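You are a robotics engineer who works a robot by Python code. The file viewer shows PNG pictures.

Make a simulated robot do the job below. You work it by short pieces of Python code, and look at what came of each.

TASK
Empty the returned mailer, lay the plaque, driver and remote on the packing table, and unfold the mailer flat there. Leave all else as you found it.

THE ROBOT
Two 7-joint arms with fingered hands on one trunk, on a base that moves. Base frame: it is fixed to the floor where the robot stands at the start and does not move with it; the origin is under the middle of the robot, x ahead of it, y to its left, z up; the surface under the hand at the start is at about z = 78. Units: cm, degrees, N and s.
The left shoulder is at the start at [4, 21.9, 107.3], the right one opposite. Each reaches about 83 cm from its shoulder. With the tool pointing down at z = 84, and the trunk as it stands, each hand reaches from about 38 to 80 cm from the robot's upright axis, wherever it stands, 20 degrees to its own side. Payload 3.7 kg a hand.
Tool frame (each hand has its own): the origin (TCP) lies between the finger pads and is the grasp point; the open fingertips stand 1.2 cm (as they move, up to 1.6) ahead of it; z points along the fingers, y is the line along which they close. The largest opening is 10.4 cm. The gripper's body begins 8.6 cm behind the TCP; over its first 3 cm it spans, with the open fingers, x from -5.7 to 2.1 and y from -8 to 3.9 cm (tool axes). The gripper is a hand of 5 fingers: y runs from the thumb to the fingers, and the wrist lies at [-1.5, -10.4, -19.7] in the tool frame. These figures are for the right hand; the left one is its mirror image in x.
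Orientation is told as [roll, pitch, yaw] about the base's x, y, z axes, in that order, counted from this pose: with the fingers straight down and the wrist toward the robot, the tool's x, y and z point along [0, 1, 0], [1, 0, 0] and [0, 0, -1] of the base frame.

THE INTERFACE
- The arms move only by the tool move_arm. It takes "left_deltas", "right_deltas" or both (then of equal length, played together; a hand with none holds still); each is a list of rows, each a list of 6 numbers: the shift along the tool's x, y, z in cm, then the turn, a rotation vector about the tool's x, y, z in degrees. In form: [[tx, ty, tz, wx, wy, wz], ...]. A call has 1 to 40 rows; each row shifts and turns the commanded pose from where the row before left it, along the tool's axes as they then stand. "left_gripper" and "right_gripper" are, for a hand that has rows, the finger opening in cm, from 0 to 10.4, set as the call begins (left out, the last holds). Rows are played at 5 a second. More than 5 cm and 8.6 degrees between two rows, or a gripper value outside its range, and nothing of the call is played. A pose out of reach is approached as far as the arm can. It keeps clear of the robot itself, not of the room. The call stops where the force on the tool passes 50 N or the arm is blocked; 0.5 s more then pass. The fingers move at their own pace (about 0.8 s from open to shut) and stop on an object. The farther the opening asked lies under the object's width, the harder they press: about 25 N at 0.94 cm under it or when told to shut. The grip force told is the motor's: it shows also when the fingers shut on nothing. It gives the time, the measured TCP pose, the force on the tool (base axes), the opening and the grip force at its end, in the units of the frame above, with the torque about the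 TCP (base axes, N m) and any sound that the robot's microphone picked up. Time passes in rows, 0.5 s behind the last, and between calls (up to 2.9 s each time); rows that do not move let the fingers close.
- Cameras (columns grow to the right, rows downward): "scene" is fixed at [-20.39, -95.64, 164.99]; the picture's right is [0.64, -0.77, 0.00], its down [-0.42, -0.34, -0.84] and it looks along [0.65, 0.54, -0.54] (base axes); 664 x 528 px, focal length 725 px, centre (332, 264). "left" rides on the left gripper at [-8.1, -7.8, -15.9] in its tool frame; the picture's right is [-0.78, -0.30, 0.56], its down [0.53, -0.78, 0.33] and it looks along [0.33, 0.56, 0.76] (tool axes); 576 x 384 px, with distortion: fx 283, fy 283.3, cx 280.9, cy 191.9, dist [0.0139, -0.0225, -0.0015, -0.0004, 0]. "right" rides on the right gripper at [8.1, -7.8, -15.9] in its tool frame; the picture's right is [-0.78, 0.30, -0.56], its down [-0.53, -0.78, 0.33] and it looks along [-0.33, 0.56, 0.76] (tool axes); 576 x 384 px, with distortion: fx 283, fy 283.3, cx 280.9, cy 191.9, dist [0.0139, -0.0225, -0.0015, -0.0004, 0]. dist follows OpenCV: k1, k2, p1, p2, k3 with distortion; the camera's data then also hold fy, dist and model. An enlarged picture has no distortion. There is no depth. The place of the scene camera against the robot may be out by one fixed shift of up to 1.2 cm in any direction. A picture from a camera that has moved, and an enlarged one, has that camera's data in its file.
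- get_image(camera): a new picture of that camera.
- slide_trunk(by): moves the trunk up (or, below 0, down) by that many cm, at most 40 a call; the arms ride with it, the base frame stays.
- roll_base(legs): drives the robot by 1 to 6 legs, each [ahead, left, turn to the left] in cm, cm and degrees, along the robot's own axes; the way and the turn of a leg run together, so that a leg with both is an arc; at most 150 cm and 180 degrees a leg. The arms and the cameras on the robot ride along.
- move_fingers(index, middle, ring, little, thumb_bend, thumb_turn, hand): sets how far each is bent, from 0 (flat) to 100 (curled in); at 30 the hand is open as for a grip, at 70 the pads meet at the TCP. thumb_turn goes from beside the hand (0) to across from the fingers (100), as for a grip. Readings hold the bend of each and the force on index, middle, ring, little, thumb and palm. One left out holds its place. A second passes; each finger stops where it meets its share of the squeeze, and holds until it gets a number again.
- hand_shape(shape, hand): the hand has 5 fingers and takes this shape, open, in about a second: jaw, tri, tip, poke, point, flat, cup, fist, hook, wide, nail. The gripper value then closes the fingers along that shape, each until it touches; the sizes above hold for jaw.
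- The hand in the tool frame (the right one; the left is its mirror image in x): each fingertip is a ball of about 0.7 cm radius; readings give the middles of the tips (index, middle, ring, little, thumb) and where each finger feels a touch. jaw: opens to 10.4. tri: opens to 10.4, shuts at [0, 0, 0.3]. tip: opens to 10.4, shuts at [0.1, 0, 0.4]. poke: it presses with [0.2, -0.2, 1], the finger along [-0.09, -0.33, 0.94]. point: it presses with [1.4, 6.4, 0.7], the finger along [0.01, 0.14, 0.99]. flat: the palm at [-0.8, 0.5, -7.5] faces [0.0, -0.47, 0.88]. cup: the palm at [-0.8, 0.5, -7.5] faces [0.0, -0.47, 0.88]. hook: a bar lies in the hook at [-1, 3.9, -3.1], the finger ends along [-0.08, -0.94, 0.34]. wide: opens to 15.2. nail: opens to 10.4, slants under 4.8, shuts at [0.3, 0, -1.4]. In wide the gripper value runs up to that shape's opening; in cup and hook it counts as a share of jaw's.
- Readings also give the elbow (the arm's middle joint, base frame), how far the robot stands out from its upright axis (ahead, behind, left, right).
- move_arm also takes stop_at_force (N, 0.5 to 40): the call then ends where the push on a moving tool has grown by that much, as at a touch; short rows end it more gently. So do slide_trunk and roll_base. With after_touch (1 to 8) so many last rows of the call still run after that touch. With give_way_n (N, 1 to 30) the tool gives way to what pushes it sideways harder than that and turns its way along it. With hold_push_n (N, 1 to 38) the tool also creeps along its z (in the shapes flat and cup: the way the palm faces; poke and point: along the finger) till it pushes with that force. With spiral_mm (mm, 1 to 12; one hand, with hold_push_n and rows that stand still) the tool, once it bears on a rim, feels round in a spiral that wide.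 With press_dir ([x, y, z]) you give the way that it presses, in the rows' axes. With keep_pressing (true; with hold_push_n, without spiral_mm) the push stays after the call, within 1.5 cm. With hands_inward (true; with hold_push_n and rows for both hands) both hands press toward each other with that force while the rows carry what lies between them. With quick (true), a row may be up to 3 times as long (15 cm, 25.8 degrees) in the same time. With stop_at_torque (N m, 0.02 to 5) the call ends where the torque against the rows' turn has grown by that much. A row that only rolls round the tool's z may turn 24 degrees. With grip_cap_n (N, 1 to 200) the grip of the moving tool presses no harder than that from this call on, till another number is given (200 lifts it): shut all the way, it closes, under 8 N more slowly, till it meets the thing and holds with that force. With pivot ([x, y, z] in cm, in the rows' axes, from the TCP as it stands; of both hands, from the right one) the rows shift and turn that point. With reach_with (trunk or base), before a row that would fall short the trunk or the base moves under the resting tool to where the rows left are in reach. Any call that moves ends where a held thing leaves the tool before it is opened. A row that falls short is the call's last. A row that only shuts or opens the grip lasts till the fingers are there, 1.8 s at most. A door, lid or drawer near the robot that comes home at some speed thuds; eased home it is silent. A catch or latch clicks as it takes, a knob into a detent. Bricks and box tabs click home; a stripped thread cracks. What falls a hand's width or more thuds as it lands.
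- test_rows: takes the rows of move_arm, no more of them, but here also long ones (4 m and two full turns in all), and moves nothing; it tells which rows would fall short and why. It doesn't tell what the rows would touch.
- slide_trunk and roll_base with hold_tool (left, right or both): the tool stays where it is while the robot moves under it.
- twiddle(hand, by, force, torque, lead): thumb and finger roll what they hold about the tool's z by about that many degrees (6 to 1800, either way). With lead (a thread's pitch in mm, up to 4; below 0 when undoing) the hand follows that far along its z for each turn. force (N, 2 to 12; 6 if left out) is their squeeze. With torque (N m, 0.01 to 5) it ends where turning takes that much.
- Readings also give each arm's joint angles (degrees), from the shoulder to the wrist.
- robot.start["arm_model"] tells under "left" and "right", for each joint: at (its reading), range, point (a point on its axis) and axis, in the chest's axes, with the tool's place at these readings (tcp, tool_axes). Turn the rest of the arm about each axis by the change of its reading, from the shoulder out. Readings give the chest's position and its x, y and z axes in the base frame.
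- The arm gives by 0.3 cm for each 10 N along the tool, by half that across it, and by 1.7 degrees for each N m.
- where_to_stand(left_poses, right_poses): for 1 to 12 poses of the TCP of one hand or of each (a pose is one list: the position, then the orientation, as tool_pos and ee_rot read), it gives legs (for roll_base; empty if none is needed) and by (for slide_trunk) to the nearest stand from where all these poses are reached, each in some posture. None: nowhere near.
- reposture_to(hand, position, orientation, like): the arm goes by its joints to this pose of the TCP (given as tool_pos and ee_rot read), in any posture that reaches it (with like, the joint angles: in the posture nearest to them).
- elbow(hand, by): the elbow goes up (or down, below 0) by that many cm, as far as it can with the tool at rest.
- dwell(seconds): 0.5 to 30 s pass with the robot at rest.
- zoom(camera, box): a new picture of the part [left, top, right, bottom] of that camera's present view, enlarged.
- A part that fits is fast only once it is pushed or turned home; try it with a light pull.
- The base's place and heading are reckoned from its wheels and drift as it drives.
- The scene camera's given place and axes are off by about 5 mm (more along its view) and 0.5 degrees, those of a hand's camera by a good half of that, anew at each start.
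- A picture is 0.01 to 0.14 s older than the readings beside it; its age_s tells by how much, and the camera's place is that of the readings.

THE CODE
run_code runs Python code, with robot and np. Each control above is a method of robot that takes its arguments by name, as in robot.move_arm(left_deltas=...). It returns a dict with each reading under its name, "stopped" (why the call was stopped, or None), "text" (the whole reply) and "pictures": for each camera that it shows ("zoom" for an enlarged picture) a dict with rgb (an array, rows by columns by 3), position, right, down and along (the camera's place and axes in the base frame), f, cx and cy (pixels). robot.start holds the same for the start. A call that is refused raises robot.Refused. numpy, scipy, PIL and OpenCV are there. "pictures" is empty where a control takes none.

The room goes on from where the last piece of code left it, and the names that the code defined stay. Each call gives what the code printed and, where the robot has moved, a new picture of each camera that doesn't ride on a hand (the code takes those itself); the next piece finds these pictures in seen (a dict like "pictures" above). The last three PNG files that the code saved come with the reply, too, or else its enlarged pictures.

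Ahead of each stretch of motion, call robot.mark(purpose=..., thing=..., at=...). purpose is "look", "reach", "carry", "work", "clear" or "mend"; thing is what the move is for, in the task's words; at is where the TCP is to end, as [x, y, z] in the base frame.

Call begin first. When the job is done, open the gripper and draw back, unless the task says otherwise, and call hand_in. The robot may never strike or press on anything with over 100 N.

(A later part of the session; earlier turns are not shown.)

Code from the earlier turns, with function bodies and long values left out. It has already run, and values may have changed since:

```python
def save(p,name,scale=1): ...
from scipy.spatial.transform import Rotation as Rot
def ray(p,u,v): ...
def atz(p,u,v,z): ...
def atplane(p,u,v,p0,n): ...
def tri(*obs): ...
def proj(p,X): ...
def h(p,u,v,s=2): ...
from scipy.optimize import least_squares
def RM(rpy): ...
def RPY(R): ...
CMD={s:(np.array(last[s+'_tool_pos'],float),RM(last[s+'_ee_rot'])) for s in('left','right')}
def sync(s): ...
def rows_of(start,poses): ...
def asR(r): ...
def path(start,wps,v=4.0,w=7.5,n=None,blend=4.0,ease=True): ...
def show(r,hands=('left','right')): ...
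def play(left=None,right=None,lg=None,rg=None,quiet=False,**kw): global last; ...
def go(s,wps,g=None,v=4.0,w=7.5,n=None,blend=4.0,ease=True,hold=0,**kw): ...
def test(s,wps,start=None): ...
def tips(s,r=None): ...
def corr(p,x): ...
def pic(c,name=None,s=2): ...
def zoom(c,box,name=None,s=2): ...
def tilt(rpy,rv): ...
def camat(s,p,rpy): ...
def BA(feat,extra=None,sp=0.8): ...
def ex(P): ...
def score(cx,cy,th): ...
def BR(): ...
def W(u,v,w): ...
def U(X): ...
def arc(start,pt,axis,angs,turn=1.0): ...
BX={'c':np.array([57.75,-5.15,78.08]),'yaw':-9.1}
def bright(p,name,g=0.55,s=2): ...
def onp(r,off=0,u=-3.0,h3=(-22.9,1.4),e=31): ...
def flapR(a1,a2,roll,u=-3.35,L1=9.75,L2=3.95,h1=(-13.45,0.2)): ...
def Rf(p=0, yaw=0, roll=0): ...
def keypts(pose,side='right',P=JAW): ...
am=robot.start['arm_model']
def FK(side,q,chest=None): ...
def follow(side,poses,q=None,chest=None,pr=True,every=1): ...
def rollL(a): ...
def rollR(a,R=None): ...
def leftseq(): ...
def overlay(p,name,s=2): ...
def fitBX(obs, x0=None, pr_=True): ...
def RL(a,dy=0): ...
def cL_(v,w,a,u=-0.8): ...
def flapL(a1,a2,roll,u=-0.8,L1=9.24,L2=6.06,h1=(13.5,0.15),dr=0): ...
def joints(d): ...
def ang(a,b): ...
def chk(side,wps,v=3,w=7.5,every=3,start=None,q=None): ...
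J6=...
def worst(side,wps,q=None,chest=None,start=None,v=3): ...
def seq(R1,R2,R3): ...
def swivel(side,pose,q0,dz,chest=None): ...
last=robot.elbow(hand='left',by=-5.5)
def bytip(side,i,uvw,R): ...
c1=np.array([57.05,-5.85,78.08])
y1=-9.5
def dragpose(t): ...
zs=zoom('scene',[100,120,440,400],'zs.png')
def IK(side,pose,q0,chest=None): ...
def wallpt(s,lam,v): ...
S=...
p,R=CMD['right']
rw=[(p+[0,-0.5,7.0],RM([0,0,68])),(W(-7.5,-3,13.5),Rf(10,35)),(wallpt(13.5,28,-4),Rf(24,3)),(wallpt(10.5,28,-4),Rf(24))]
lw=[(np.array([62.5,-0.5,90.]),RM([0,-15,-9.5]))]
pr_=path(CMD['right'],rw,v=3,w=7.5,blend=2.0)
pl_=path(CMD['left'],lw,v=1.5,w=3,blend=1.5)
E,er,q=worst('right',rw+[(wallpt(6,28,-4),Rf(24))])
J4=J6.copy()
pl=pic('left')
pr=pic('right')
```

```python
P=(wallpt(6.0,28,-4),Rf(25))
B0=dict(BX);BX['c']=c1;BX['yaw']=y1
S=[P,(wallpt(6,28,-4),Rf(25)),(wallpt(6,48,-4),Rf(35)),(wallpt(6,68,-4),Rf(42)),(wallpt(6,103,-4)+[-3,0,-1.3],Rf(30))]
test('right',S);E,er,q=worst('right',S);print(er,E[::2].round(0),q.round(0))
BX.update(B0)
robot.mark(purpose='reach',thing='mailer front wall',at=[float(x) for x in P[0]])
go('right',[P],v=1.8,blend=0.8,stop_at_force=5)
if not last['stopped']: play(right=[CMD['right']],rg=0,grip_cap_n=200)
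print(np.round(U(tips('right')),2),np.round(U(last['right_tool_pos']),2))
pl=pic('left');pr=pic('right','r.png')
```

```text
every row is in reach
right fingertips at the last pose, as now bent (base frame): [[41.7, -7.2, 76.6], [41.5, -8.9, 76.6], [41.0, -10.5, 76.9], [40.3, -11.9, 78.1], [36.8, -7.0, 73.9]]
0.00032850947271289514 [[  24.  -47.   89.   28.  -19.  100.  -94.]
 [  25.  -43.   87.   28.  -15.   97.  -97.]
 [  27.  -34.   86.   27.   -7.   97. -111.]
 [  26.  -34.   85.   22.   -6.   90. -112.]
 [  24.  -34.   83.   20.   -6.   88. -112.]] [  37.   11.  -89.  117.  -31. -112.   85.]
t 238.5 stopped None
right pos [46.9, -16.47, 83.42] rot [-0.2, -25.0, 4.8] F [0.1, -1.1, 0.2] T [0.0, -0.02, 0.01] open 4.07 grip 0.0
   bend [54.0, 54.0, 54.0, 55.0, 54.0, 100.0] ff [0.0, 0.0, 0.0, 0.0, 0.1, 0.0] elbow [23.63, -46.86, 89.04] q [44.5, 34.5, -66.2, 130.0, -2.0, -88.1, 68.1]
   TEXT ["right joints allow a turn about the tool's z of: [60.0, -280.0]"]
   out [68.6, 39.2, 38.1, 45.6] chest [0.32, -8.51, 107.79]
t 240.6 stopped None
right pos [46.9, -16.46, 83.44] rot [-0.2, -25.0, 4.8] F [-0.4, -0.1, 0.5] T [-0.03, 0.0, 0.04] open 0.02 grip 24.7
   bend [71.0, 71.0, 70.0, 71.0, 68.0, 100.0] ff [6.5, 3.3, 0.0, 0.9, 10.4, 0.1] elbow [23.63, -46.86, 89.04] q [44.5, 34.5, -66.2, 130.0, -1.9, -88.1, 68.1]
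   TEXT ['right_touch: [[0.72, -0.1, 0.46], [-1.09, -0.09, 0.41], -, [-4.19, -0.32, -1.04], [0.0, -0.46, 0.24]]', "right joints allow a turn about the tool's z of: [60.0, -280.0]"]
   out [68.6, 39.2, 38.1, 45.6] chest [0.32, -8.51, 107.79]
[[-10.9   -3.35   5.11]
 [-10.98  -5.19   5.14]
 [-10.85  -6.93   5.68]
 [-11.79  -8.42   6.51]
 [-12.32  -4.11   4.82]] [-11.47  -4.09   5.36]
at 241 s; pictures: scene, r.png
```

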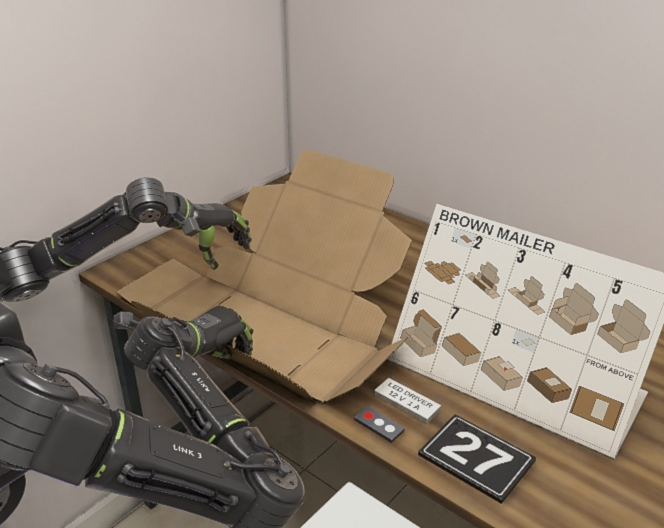

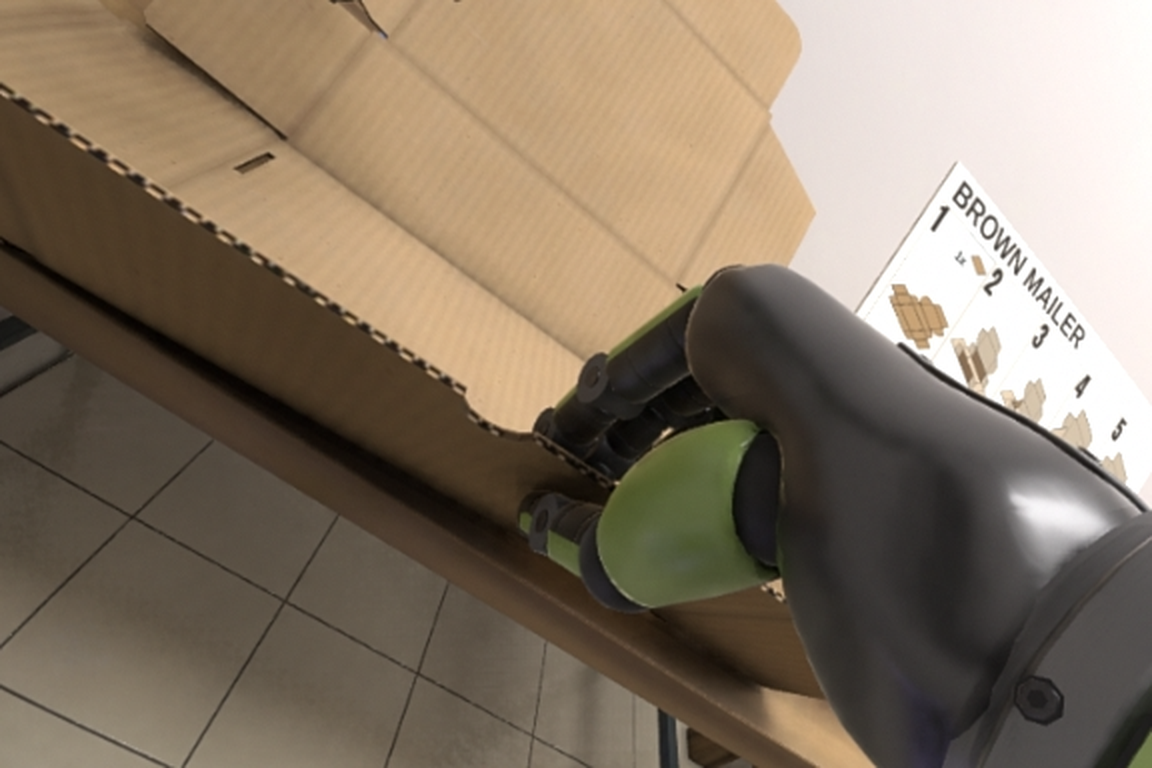

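```python
p,R=CMD['right'];c0=BX['c'].copy();y0=BX['yaw']
N=13;ts=[(1-np.cos(np.pi*i/N))/2 for i in range(1,N+1)]
ps=[dragpose(t) for t in ts];ps=[(q+[0,0,0.08],Q) for q,Q in ps]
robot.mark(purpose='carry',thing='mailer',at=[float(x) for x in ps[-1][0]])
play(right=ps,stop_at_force=8)
BX['c']=c1.copy();BX['yaw']=y1
pl=pic('left');overlay(pl,'l.png');pr=pic('right');overlay(pr,'r.png');zs=zoom('scene',[100,120,440,400],'zs.png')
```

```text
t 245.3 stopped None
right pos [45.01, -7.89, 83.59] rot [-0.1, -24.8, -9.4] F [-0.6, -0.7, 0.8] T [-0.02, 0.01, -0.03] open 0.0 grip 24.7
   bend [70.0, 71.0, 71.0, 72.0, 68.0, 100.0] ff [14.3, 6.2, 0.1, 0.1, 20.7, 0.0] elbow [26.94, -33.52, 86.17] q [45.9, 9.2, -72.9, 118.0, -16.0, -112.1, 72.9]
   TEXT ['right_touch: [[0.58, 0.04, 0.44], [-1.15, -0.16, 0.33], -, -, [0.02, -0.35, 0.22]]', "right joints allow a turn about the tool's z of: [30.0, -190.0]"]
   out [68.6, 39.1, 38.1, 32.0] chest [0.19, -8.5, 107.7]
at 245 s; pictures: scene, l.png, r.png, zs.png
```

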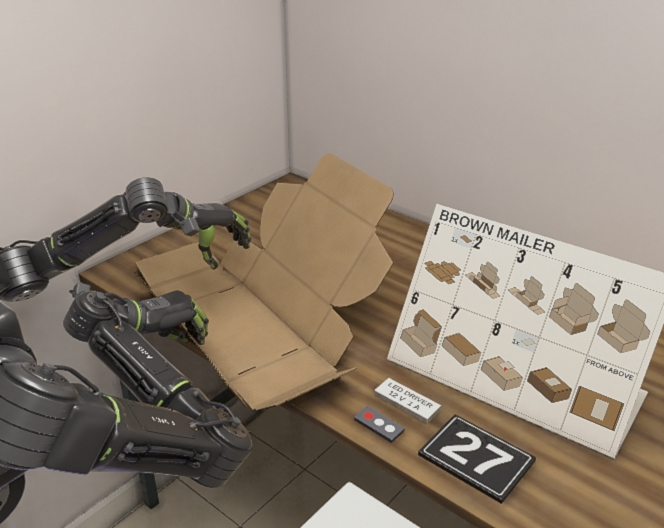

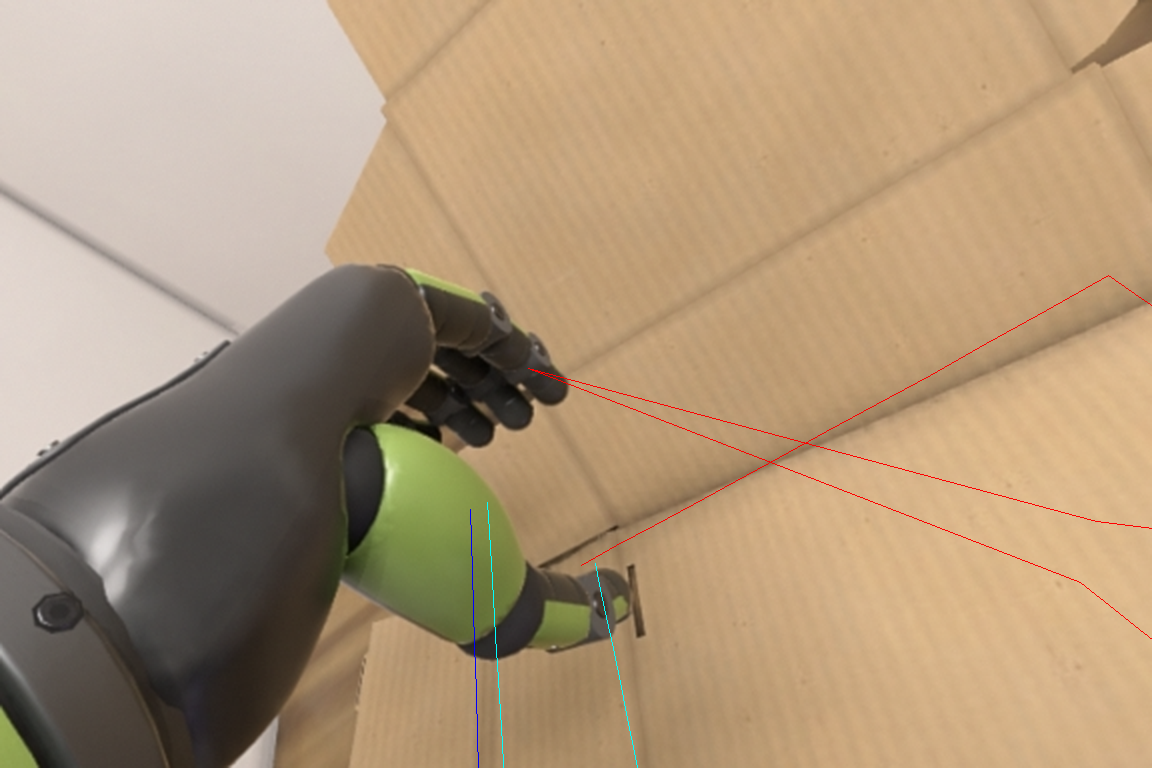

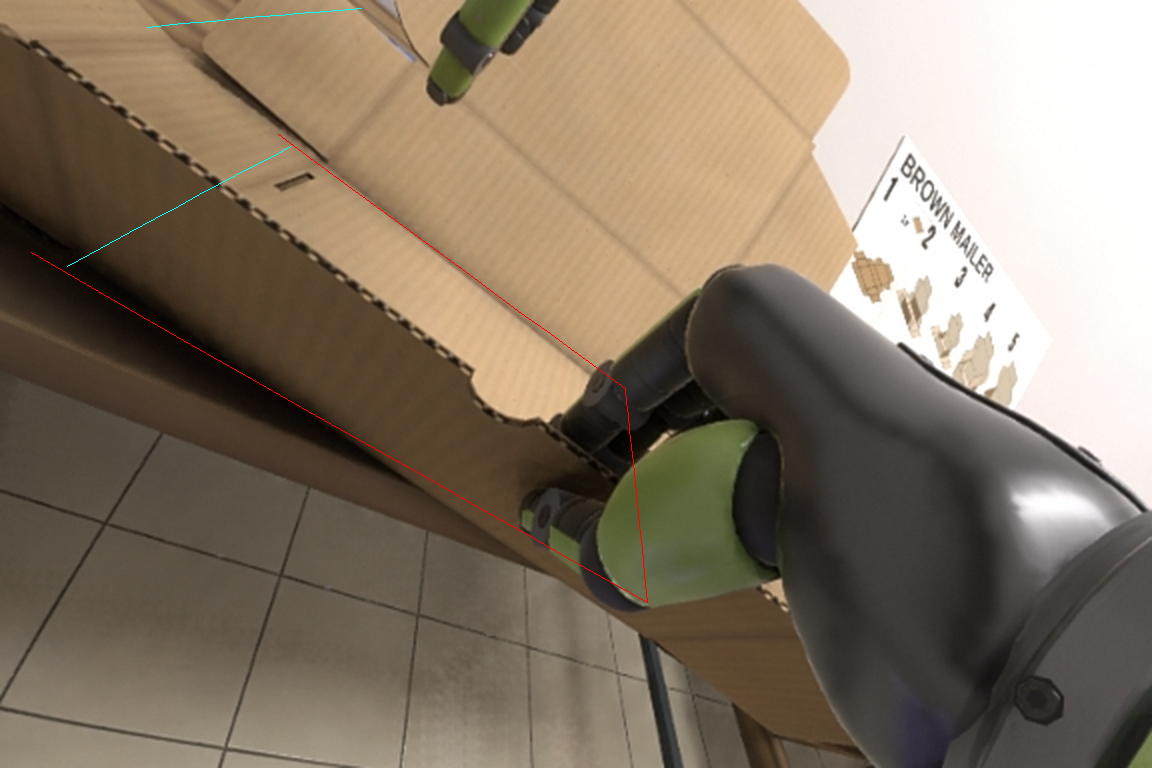

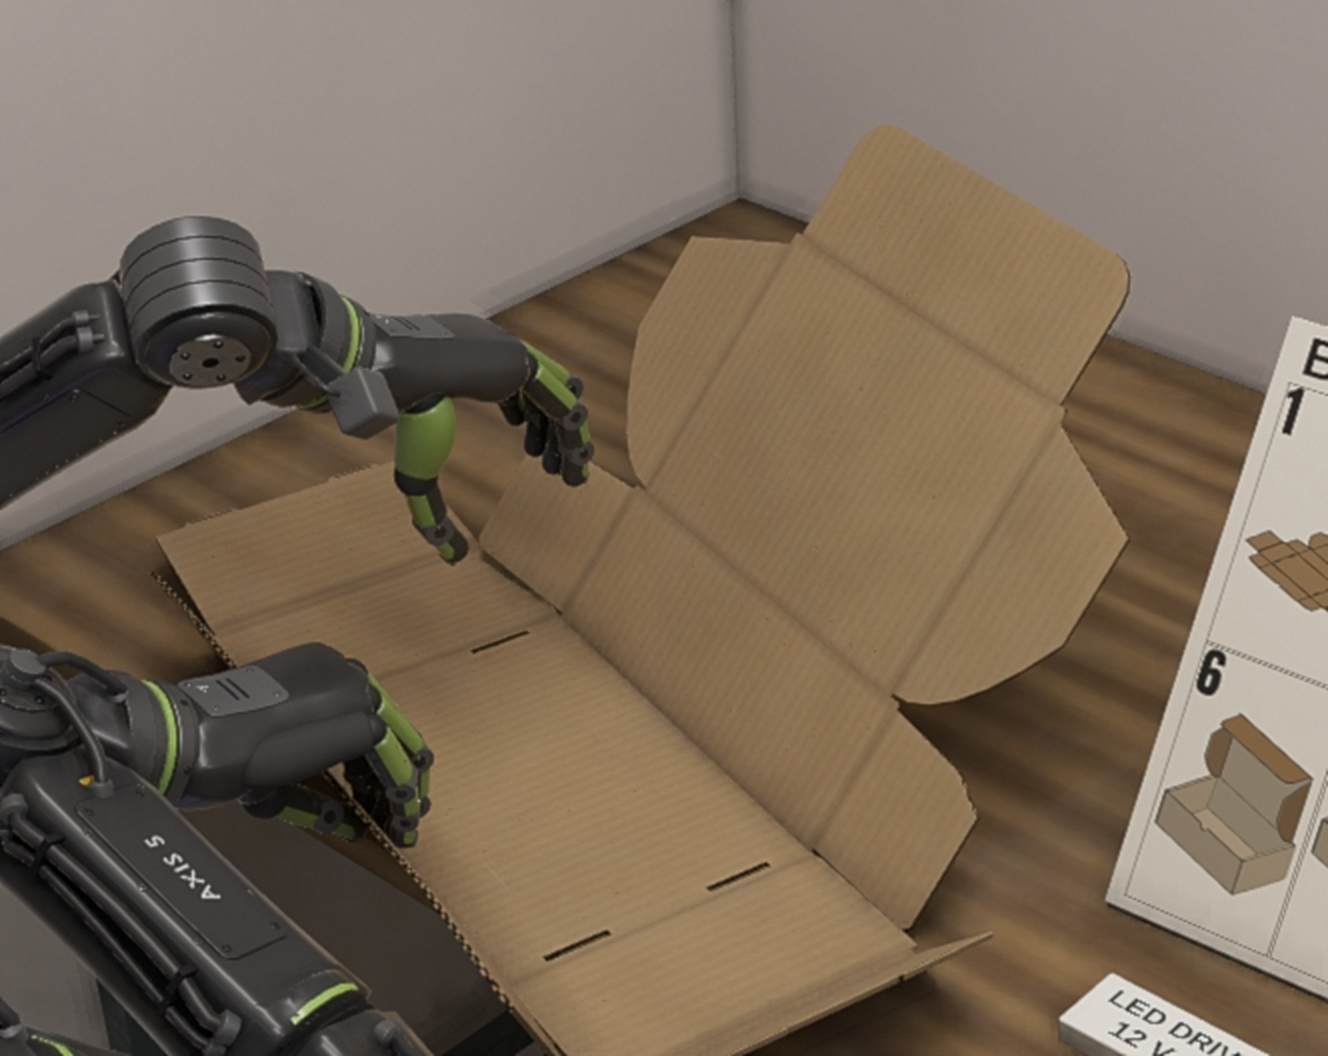

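```python
xs=fitBX([(zs,(528,633),(6.45,12.5,.29)),(zs,(472,651),(2.9,12.5,.29)),(zs,(768,865),(6.45,-12.5,.29)),(zs,(708,888),(2.9,-12.5,.29)),(zs,(609,933),(-2.9,-12.5,.29)),(zs,(545,958),(-6.45,-12.5,.29))])
xl=fitBX([(pl,(631,566),(6.45,12.5,.29)),(pl,(642,636),(2.9,12.5,.29)),(pl,(1150,303),(8.75,None,.29)),(pl,(620,527),(8.75,None,.29))])
OUT=np.array([(-17.5,-21),(-8.8,-21),(-8.8,-22),(-8.4,-31.6),(8.4,-31.6),(8.8,-21),(17.5,-21),(17.5,-13),(24.9,-20.2),(30.8,-20.2),(34.5,-12.5),(42.4,-11.8),(42.4,11.8),(34.5,11.8),(34.5,12.5),(30.7,20.4),(24.6,20.4),(17.5,21),(8.4,31.6),(-8.4,31.6),(-17.5,21)])
def outline(x):
    c,s=np.cos(np.radians(x[2])),np.sin(np.radians(x[2]));M=np.array([[c,-s],[s,c]])
    P=OUT@M.T+x[:2];print('pose',np.round(x,1),'ear',P[6].round(1),'dustR',P[8].round(1),P[9].round(1),'flapR',P[3].round(1),P[4].round(1),'lidL',P[14].round(1),'dustL',P[15].round(1),'pack in U',((np.array([[93.3,0.8],[99.9,0.2]])-x[:2])@M).round(1).tolist())
outline(xs)
```

```text
fit [ 56.08  -7.78 -15.46] res [-0.02  0.19  0.08  0.4  -0.15 -0.25 -0.03 -0.06  0.01 -0.22  0.11 -0.05]
fit [ 56.31  -7.01 -16.26] res [-0.03  0.03 -0.01 -0.03 -0.    0.05]
pose [ 56.1  -7.8 -15.5] ear [ 67.3 -32.7] dustR [ 74.7 -33.9] [ 80.4 -35.5] flapR [ 39.6 -36. ] [ 55.7 -40.5] lidL [92.7 -4.9] dustL [91.1  3.7] pack in U [[33.6, 18.2], [40.1, 19.4]]
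at 245 s; pictures: none, as the robot has not moved
```

```python
p,R=CMD['right']
ps=arc((p,R),p+R@np.array([0,0,0.3]),[0,0,1],[1.5,4,6.5,9,11.5,13])
robot.mark(purpose='carry',thing='mailer',at=[float(x) for x in ps[-1][0]])
play(right=ps,stop_at_force=8)
pl=pic('left','l.png');zs=zoom('scene',[100,120,440,400],'zs.png')
```

```text
t 247.0 stopped None
right pos [45.03, -7.93, 83.63] rot [-0.1, -24.8, 3.4] F [-0.8, -0.4, 0.3] T [-0.04, 0.0, -0.09] open 0.0 grip 25.2
   bend [70.0, 72.0, 72.0, 72.0, 68.0, 100.0] ff [16.6, 4.0, 0.0, 0.0, 20.8, 0.2] elbow [26.62, -38.18, 86.62] q [46.3, 17.2, -72.2, 123.8, -8.9, -99.8, 69.1]
   TEXT ['right_touch: [[0.66, 0.08, 0.36], [-0.89, -0.45, 0.32], -, -, [0.09, -0.39, 0.23]]', "right joints allow a turn about the tool's z of: [40.0, -190.0]"]
   out [68.6, 39.1, 38.1, 36.3] chest [0.19, -8.52, 107.72]
at 247 s; pictures: scene, l.png, zs.png
```

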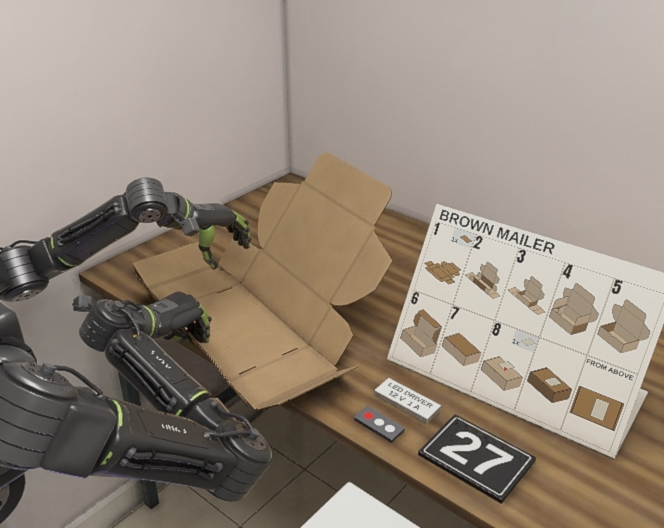

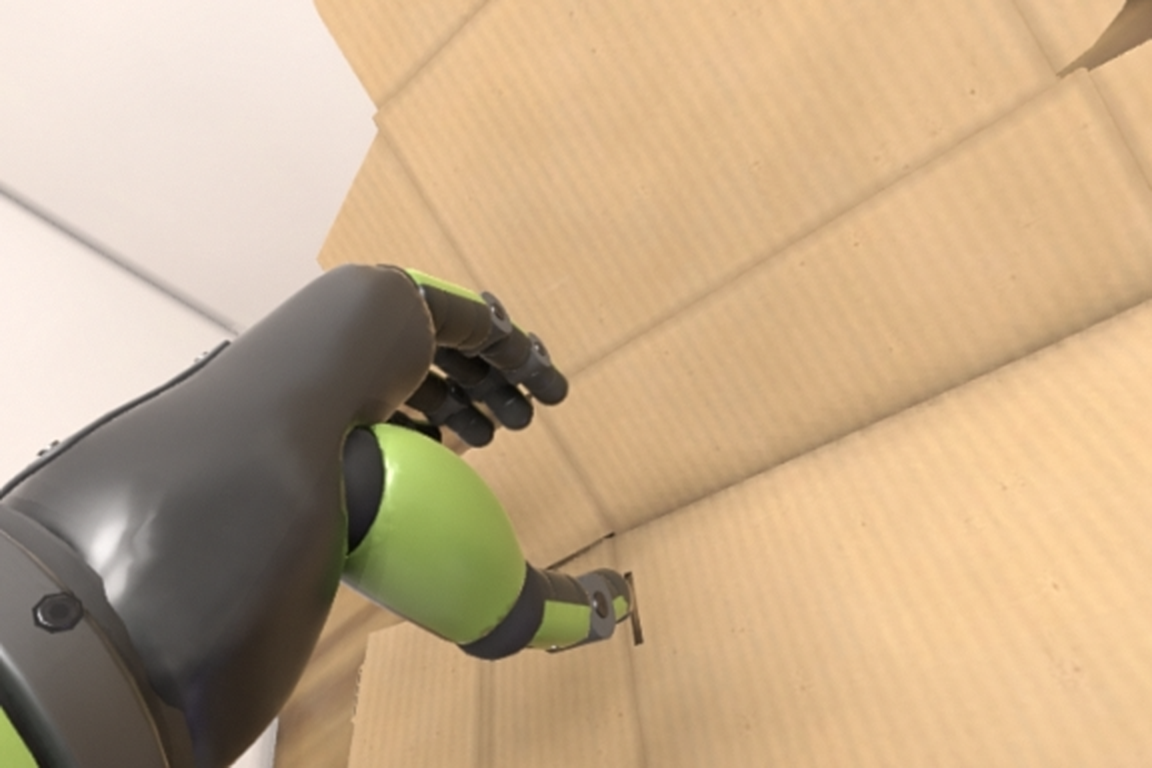

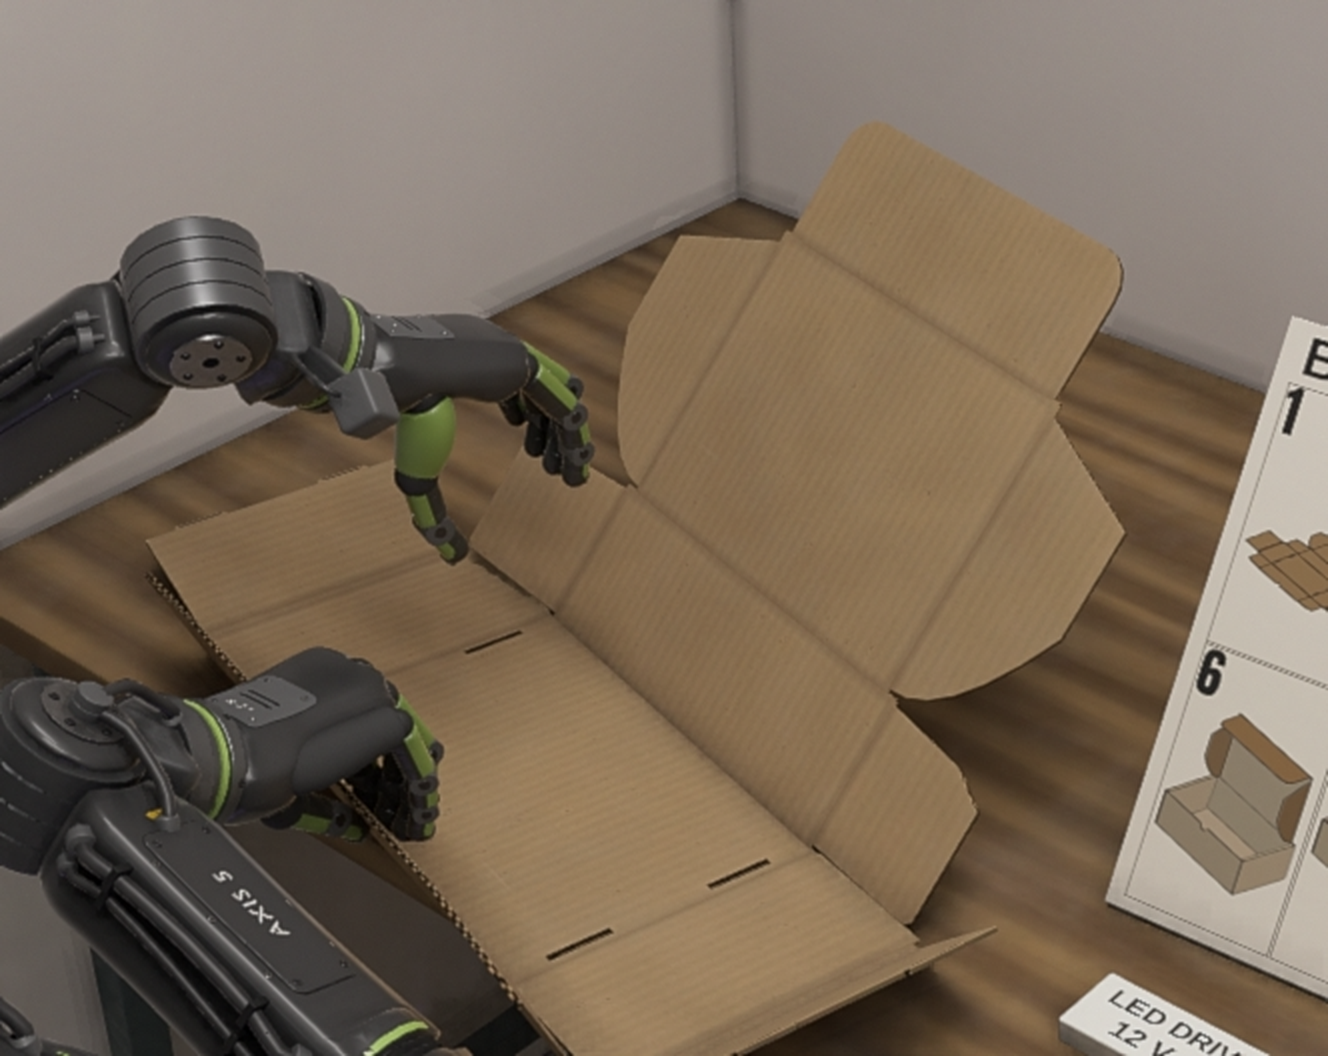

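```python
BX['c']=np.array([56.3,-7.0,78.08]);BX['yaw']=-15.0
p,R=CMD['right'];ps=[]
for i in range(1,6):
    t=i/5;Q=Rot.from_euler('z',5*t,degrees=True).as_matrix();ps.append((p+BR()@np.array([1.7,0.0,0])*t,Q@R))
robot.mark(purpose='carry',thing='mailer',at=[float(x) for x in ps[-1][0]])
play(right=ps,stop_at_force=8)
pl=pic('left','l.png');zs=zoom('scene',[100,120,440,400],'zs.png')
```

```text
t 248.5 stopped None
right pos [46.62, -8.39, 83.65] rot [0.0, -24.9, 8.3] F [-1.2, -0.8, 2.8] T [0.03, -0.01, -0.1] open 0.0 grip 24.5
   bend [70.0, 72.0, 72.0, 72.0, 68.0, 100.0] ff [19.4, 3.6, 0.1, 0.0, 22.8, 0.1] elbow [26.36, -40.11, 87.74] q [47.2, 21.1, -70.2, 123.1, -4.4, -91.8, 66.6]
   TEXT ['right_touch: [[0.73, 0.12, 0.39], [-1.03, -0.4, 0.38], -, -, [0.1, -0.4, 0.15]]', "right joints allow a turn about the tool's z of: [50.0, -190.0]"]
   out [68.6, 39.1, 38.1, 38.2] chest [0.16, -8.54, 107.72]
at 249 s; pictures: scene, l.png, zs.png
```

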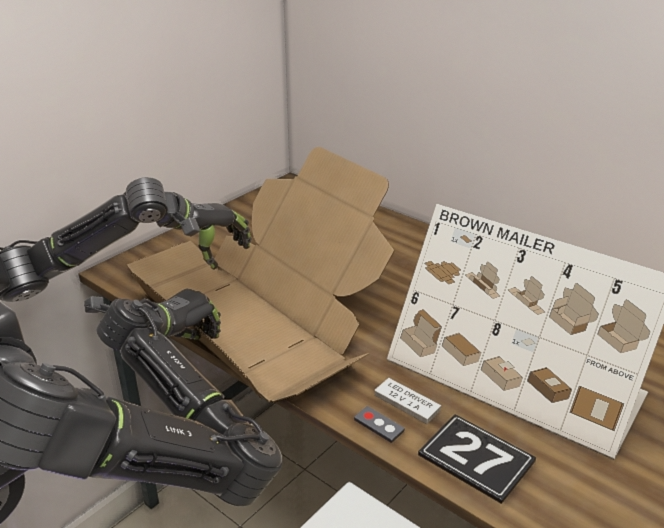

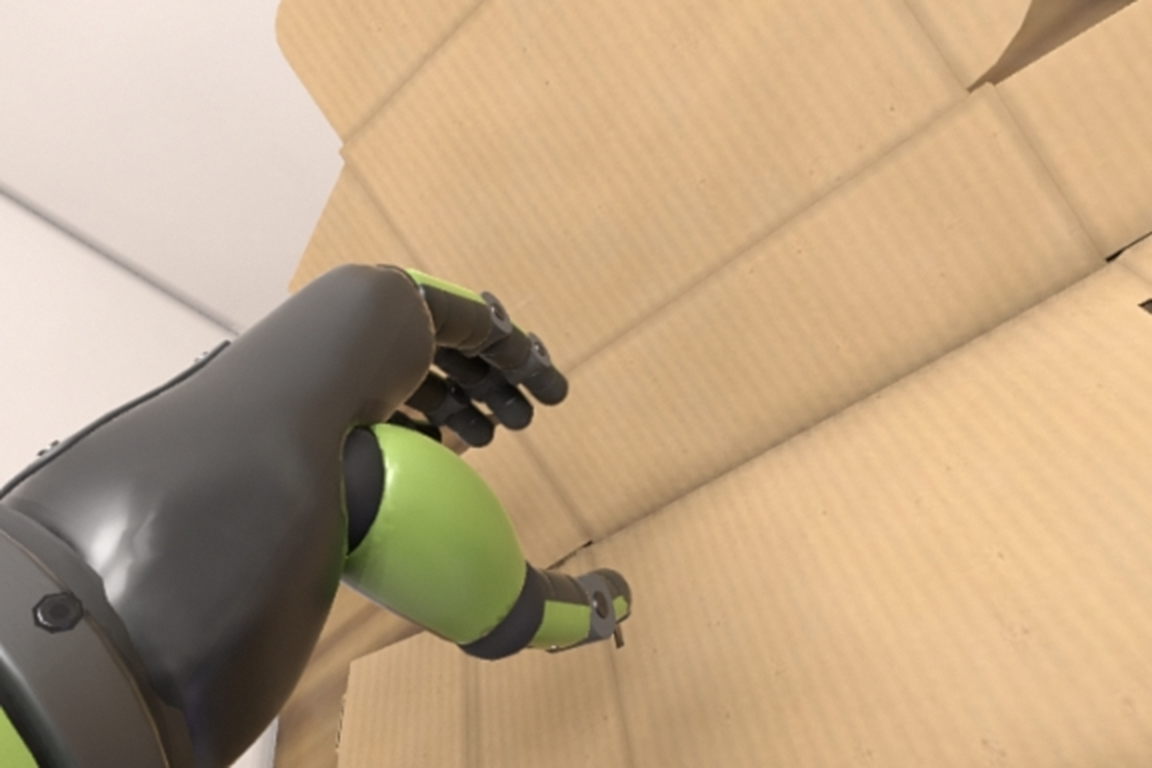

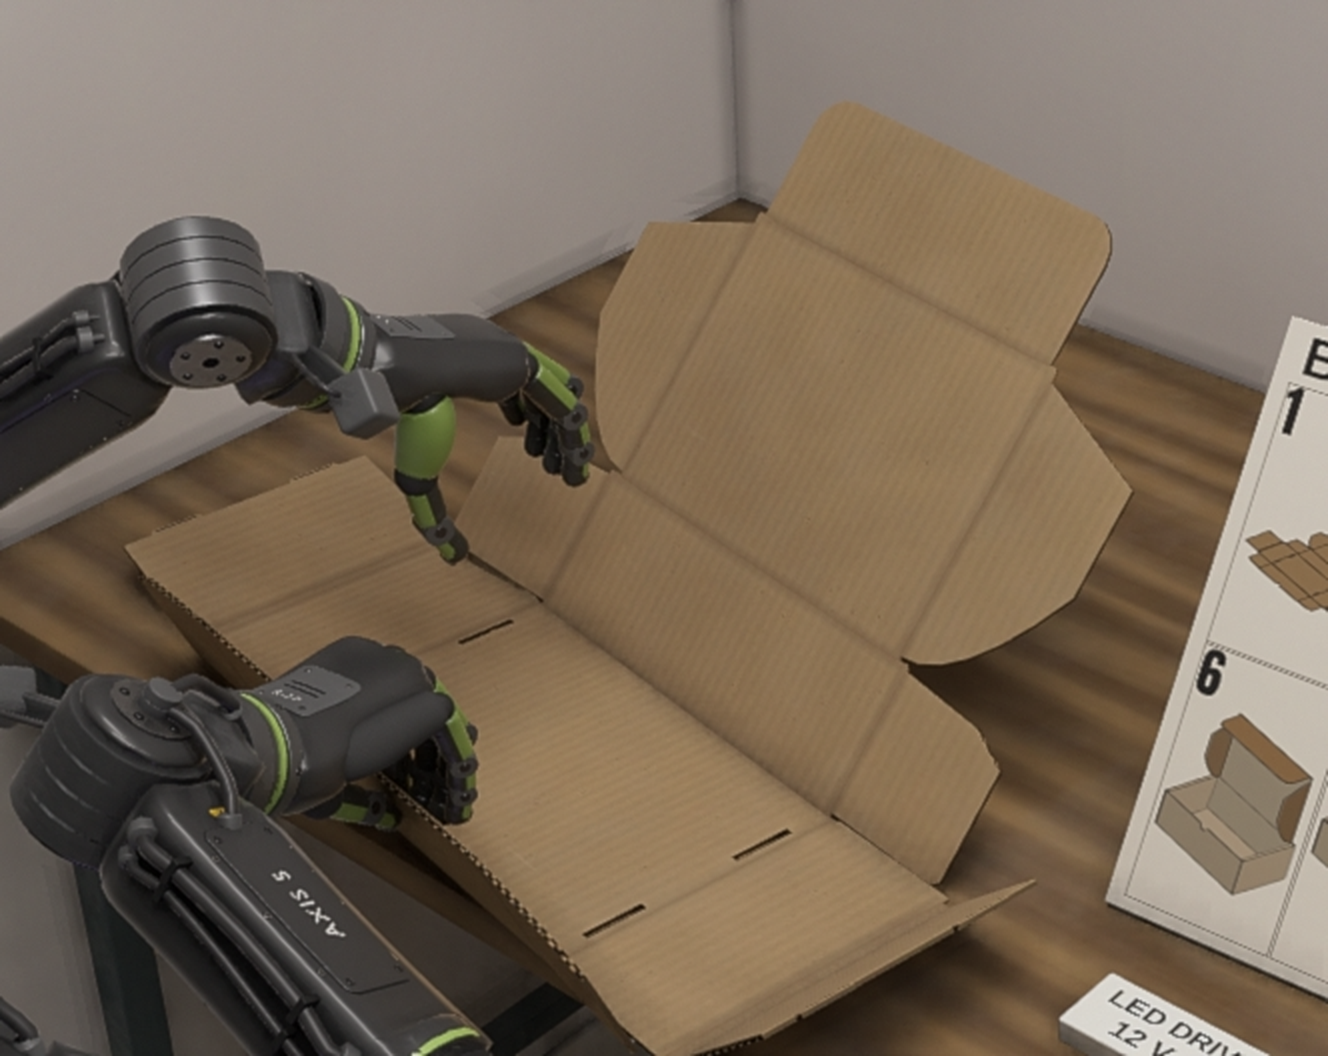

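```python
x=fitBX([(zs,(512,622),(6.45,12.5,.29)),(zs,(459,642),(2.9,12.5,.29)),(zs,(789,832),(6.45,-12.5,.29)),(zs,(734,857),(2.9,-12.5,.29)),(zs,(644,907),(-2.9,-12.5,.29)),(zs,(584,935),(-6.45,-12.5,.29))])
outline(x)
BX['c'][:2]=x[:2];BX['yaw']=x[2]
p=pic('scene');overlay(p,'ov.png')
zs=zoom('scene',[100,120,440,400],'z1.png')
pr=pic('right','r.png')
print(last['text'])
```

```text
fit [57.4  -7.14 -9.74] res [-0.04  0.17  0.1   0.43 -0.17 -0.27 -0.   -0.04  0.02 -0.24  0.1  -0.04]
pose [57.4 -7.1 -9.7] ear [ 71.1 -30.8] dustR [ 78.5 -31.3] [ 84.3 -32.3] flapR [ 43.8 -36.9] [ 60.3 -39.7] lidL [93.5 -0.7] dustL [91.1  7.8] pack in U [[34.0, 13.9], [40.6, 14.4]]
t: 248.5
left_tool_pos: [62.54, -0.3, 89.89]
left_ee_rot: [0.4, -15.0, -9.6]
left_force: [0.3, -0.1, 0.1]
left_ft_torque: [0.01, 0.0, -0.01]
left_opening: 6.02
left_grip_force: 0.1
left_shape: jaw
left_bend: [47.0, 47.0, 47.0, 47.0, 47.0, 99.0]
left_finger forces: [0.1, 0.0, 0.0, 0.0, 0.0, 0.0]
left_fingertips: [[-0.54, 3.84, 0.41], [1.15, 3.69, 0.41], [2.84, 3.73, -0.03], [4.28, 3.92, -1.18], [0.02, -3.71, 0.23]]
left_joint angles: [56.0, 18.4, -42.1, 93.4, 22.1, -79.8, 34.2]
left_elbow: [30.16, 22.27, 91.86]
right_tool_pos: [46.62, -8.39, 83.65]
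right_ee_rot: [0.0, -24.9, 8.3]
right_force: [-1.2, -0.8, 2.8]
right_ft_torque: [0.03, -0.01, -0.1]
right_opening: 0.0
right_grip_force: 24.5
right_shape: jaw
right_bend: [70.0, 72.0, 72.0, 72.0, 68.0, 100.0]
right_finger forces: [19.4, 3.6, 0.1, 0.0, 22.8, 0.1]
right_fingertips: [[0.56, 0.47, 0.39], [-1.14, 0.09, 0.31], [-2.74, 0.05, -0.23], [-4.23, -0.06, -1.23], [0.16, -0.82, 0.24]]
right_touch: [[0.73, 0.12, 0.39], [-1.03, -0.4, 0.38], -, -, [0.1, -0.4, 0.15]]
right_joint angles: [47.2, 21.1, -70.2, 123.1, -4.4, -91.8, 66.6]
right_elbow: [26.36, -40.11, 87.74]
right joints allow a turn about the tool's z of: [50.0, -190.0]
trunk travel left (down, up): [-31.4, 15.7]
robot x, y, heading: [-0.07, -8.28, -0.0]
stands out: [68.6, 39.1, 38.1, 38.2]
chest position: [0.16, -8.54, 107.72]
chest axes: [[1.0, 0.0, -0.0016], [0.0, 1.0, -0.0001], [0.0016, 0.0001, 1.0]]
at 249 s; pictures: ov.png, z1.png, r.png
```

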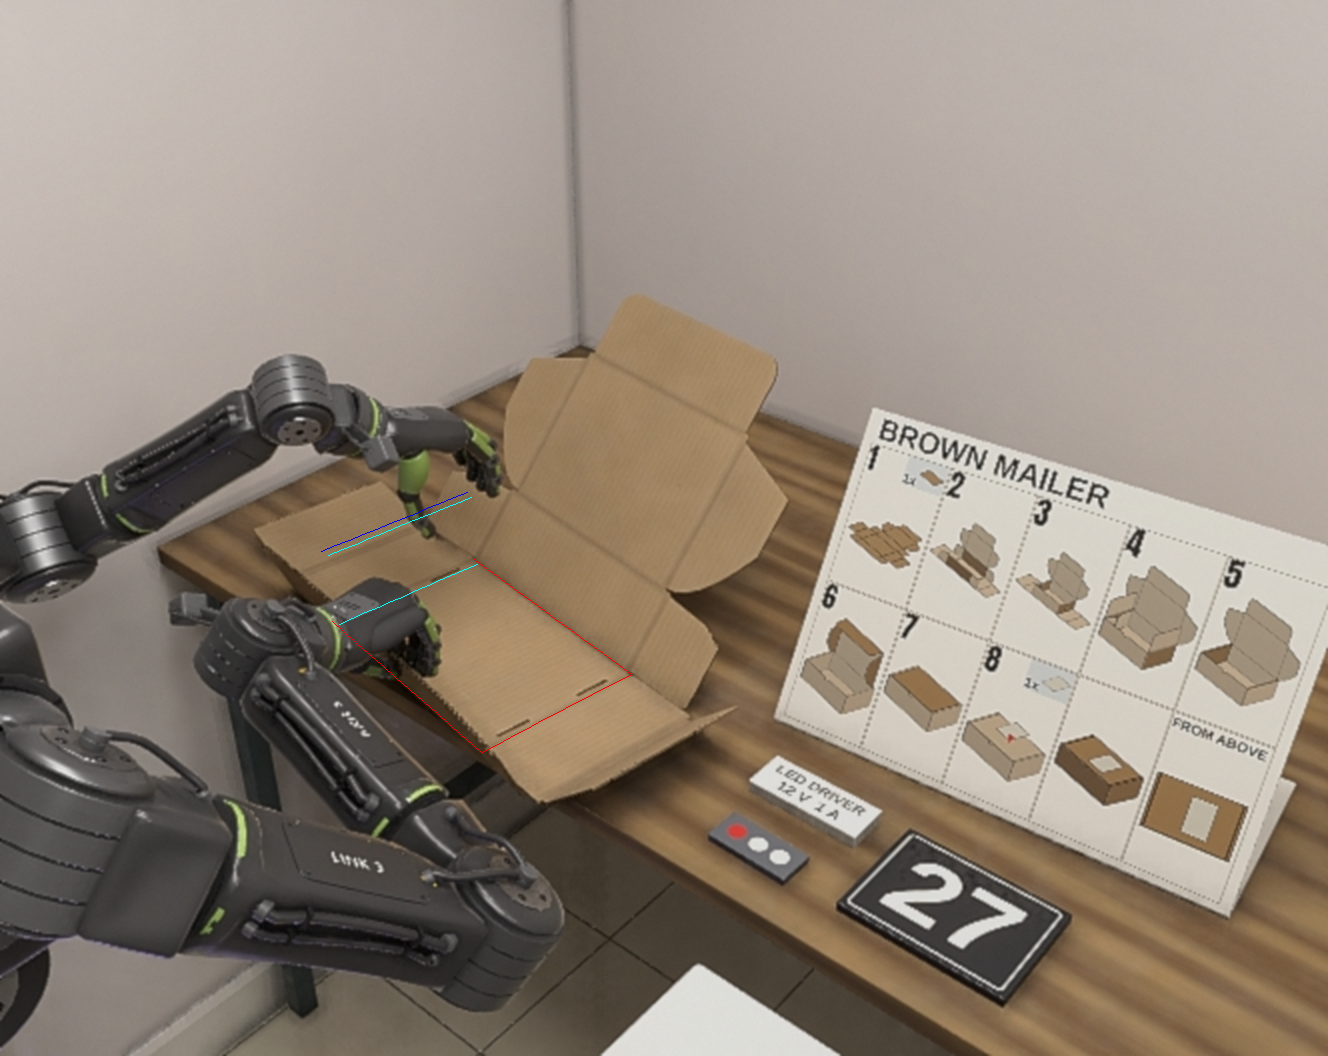

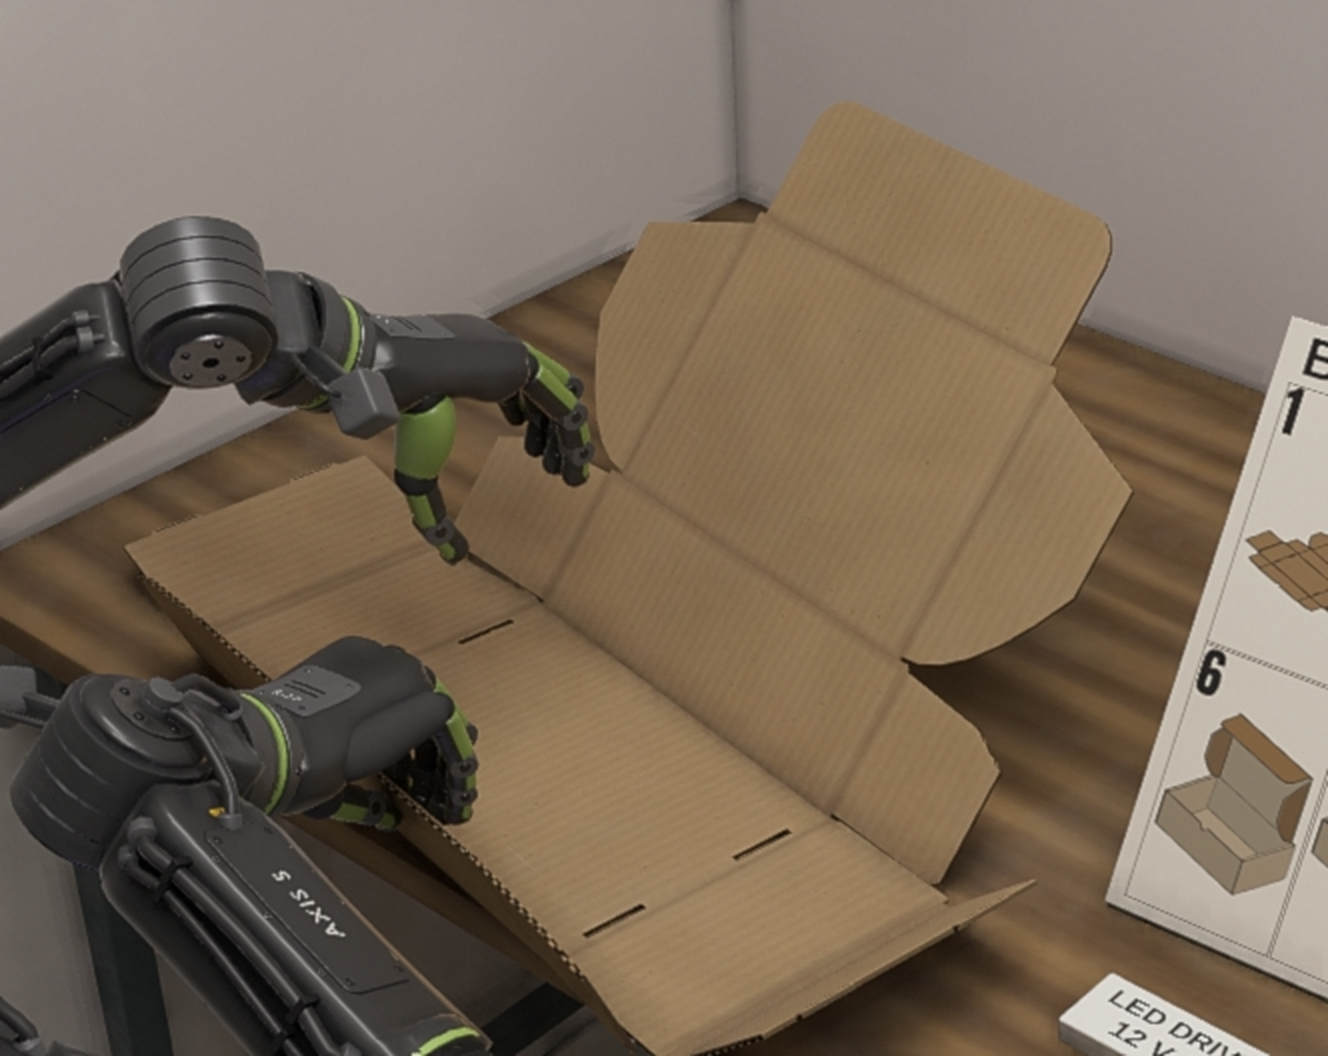

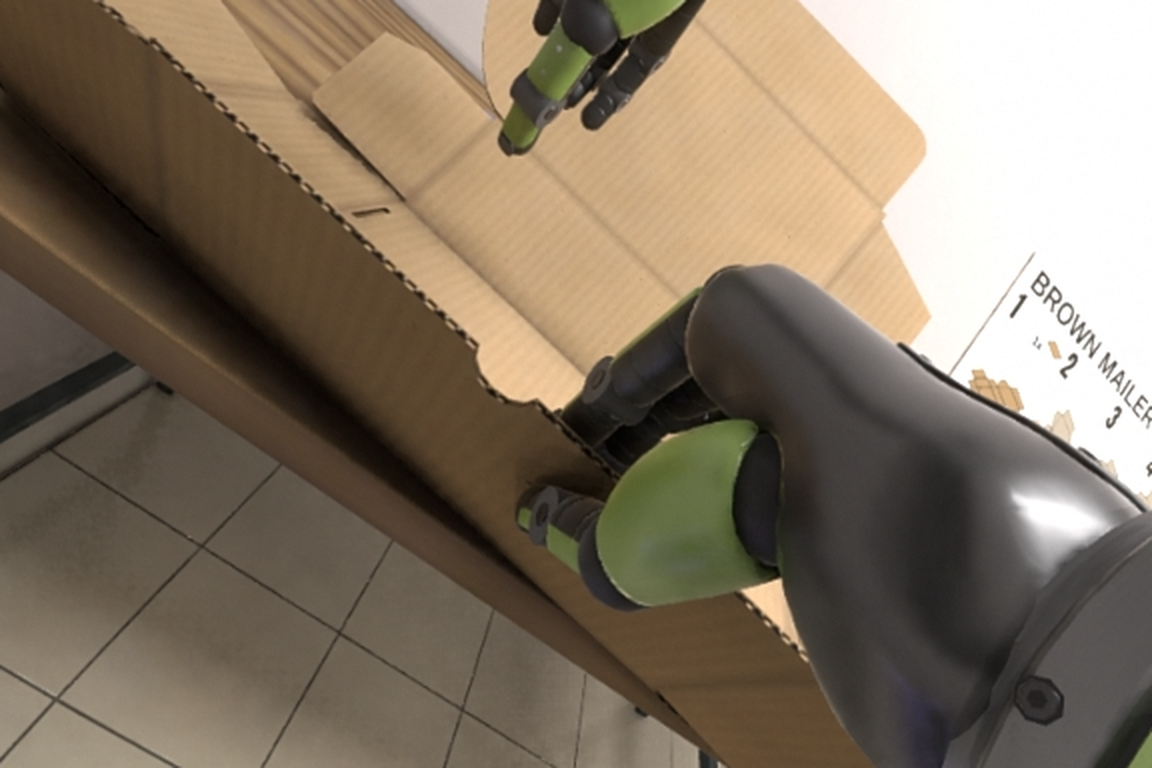

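```python
from PIL import Image
print(robot.start['pictures'].keys())
p0=robot.start['pictures']['scene']
Image.fromarray(p0['rgb']).resize((1328,1056),Image.LANCZOS).save('s0.png')
pl=pic('left','l.png')
print(OUT)
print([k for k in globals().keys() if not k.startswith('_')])
```

```text
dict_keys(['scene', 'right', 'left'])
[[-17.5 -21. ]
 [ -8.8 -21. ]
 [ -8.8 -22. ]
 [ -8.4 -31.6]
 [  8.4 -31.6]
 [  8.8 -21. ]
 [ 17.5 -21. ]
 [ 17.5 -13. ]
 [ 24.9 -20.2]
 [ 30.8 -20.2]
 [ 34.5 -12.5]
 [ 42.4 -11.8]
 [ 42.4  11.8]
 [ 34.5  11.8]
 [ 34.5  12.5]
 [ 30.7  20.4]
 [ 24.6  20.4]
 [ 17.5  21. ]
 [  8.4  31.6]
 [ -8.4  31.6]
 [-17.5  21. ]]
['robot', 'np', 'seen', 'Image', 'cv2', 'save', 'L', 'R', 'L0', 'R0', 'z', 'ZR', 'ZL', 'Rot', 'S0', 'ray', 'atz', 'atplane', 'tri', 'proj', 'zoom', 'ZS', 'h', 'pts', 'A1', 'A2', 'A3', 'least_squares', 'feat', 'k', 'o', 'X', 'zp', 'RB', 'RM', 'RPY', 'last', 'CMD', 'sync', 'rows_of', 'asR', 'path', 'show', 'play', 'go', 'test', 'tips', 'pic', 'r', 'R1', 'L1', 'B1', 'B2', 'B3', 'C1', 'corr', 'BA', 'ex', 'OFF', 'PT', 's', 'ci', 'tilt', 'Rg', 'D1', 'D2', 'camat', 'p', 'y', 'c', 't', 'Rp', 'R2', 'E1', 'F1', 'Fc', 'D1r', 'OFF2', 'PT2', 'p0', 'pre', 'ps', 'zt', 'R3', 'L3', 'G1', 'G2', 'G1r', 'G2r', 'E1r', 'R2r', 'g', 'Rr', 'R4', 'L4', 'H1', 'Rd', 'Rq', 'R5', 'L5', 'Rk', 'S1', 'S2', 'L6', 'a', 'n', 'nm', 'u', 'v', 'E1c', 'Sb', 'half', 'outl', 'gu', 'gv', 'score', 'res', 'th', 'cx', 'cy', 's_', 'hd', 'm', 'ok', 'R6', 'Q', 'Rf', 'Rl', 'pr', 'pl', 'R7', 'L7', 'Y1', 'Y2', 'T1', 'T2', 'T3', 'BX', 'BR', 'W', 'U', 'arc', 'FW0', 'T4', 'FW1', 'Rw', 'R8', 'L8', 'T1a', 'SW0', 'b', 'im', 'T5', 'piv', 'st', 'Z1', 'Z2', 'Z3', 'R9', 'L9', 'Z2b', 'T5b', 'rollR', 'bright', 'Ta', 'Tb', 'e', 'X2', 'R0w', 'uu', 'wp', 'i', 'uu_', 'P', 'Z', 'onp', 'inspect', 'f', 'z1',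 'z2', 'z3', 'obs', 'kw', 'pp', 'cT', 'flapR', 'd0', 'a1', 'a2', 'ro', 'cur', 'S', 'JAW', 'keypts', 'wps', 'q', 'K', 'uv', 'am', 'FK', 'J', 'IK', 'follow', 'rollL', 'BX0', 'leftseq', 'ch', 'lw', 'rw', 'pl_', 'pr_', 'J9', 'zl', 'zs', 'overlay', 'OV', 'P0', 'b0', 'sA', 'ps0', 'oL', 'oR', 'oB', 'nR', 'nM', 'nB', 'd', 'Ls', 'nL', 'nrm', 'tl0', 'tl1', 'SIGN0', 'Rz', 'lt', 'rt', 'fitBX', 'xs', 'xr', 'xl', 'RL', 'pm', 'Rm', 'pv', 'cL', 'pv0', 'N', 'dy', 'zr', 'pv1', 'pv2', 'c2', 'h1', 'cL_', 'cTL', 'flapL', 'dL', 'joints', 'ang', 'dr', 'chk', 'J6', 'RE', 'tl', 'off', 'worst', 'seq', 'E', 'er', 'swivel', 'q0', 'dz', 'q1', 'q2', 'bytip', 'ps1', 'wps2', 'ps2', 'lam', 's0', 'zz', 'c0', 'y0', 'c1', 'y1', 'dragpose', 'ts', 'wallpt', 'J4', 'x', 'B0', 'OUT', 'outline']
at 249 s; pictures: s0.png, l.png
```

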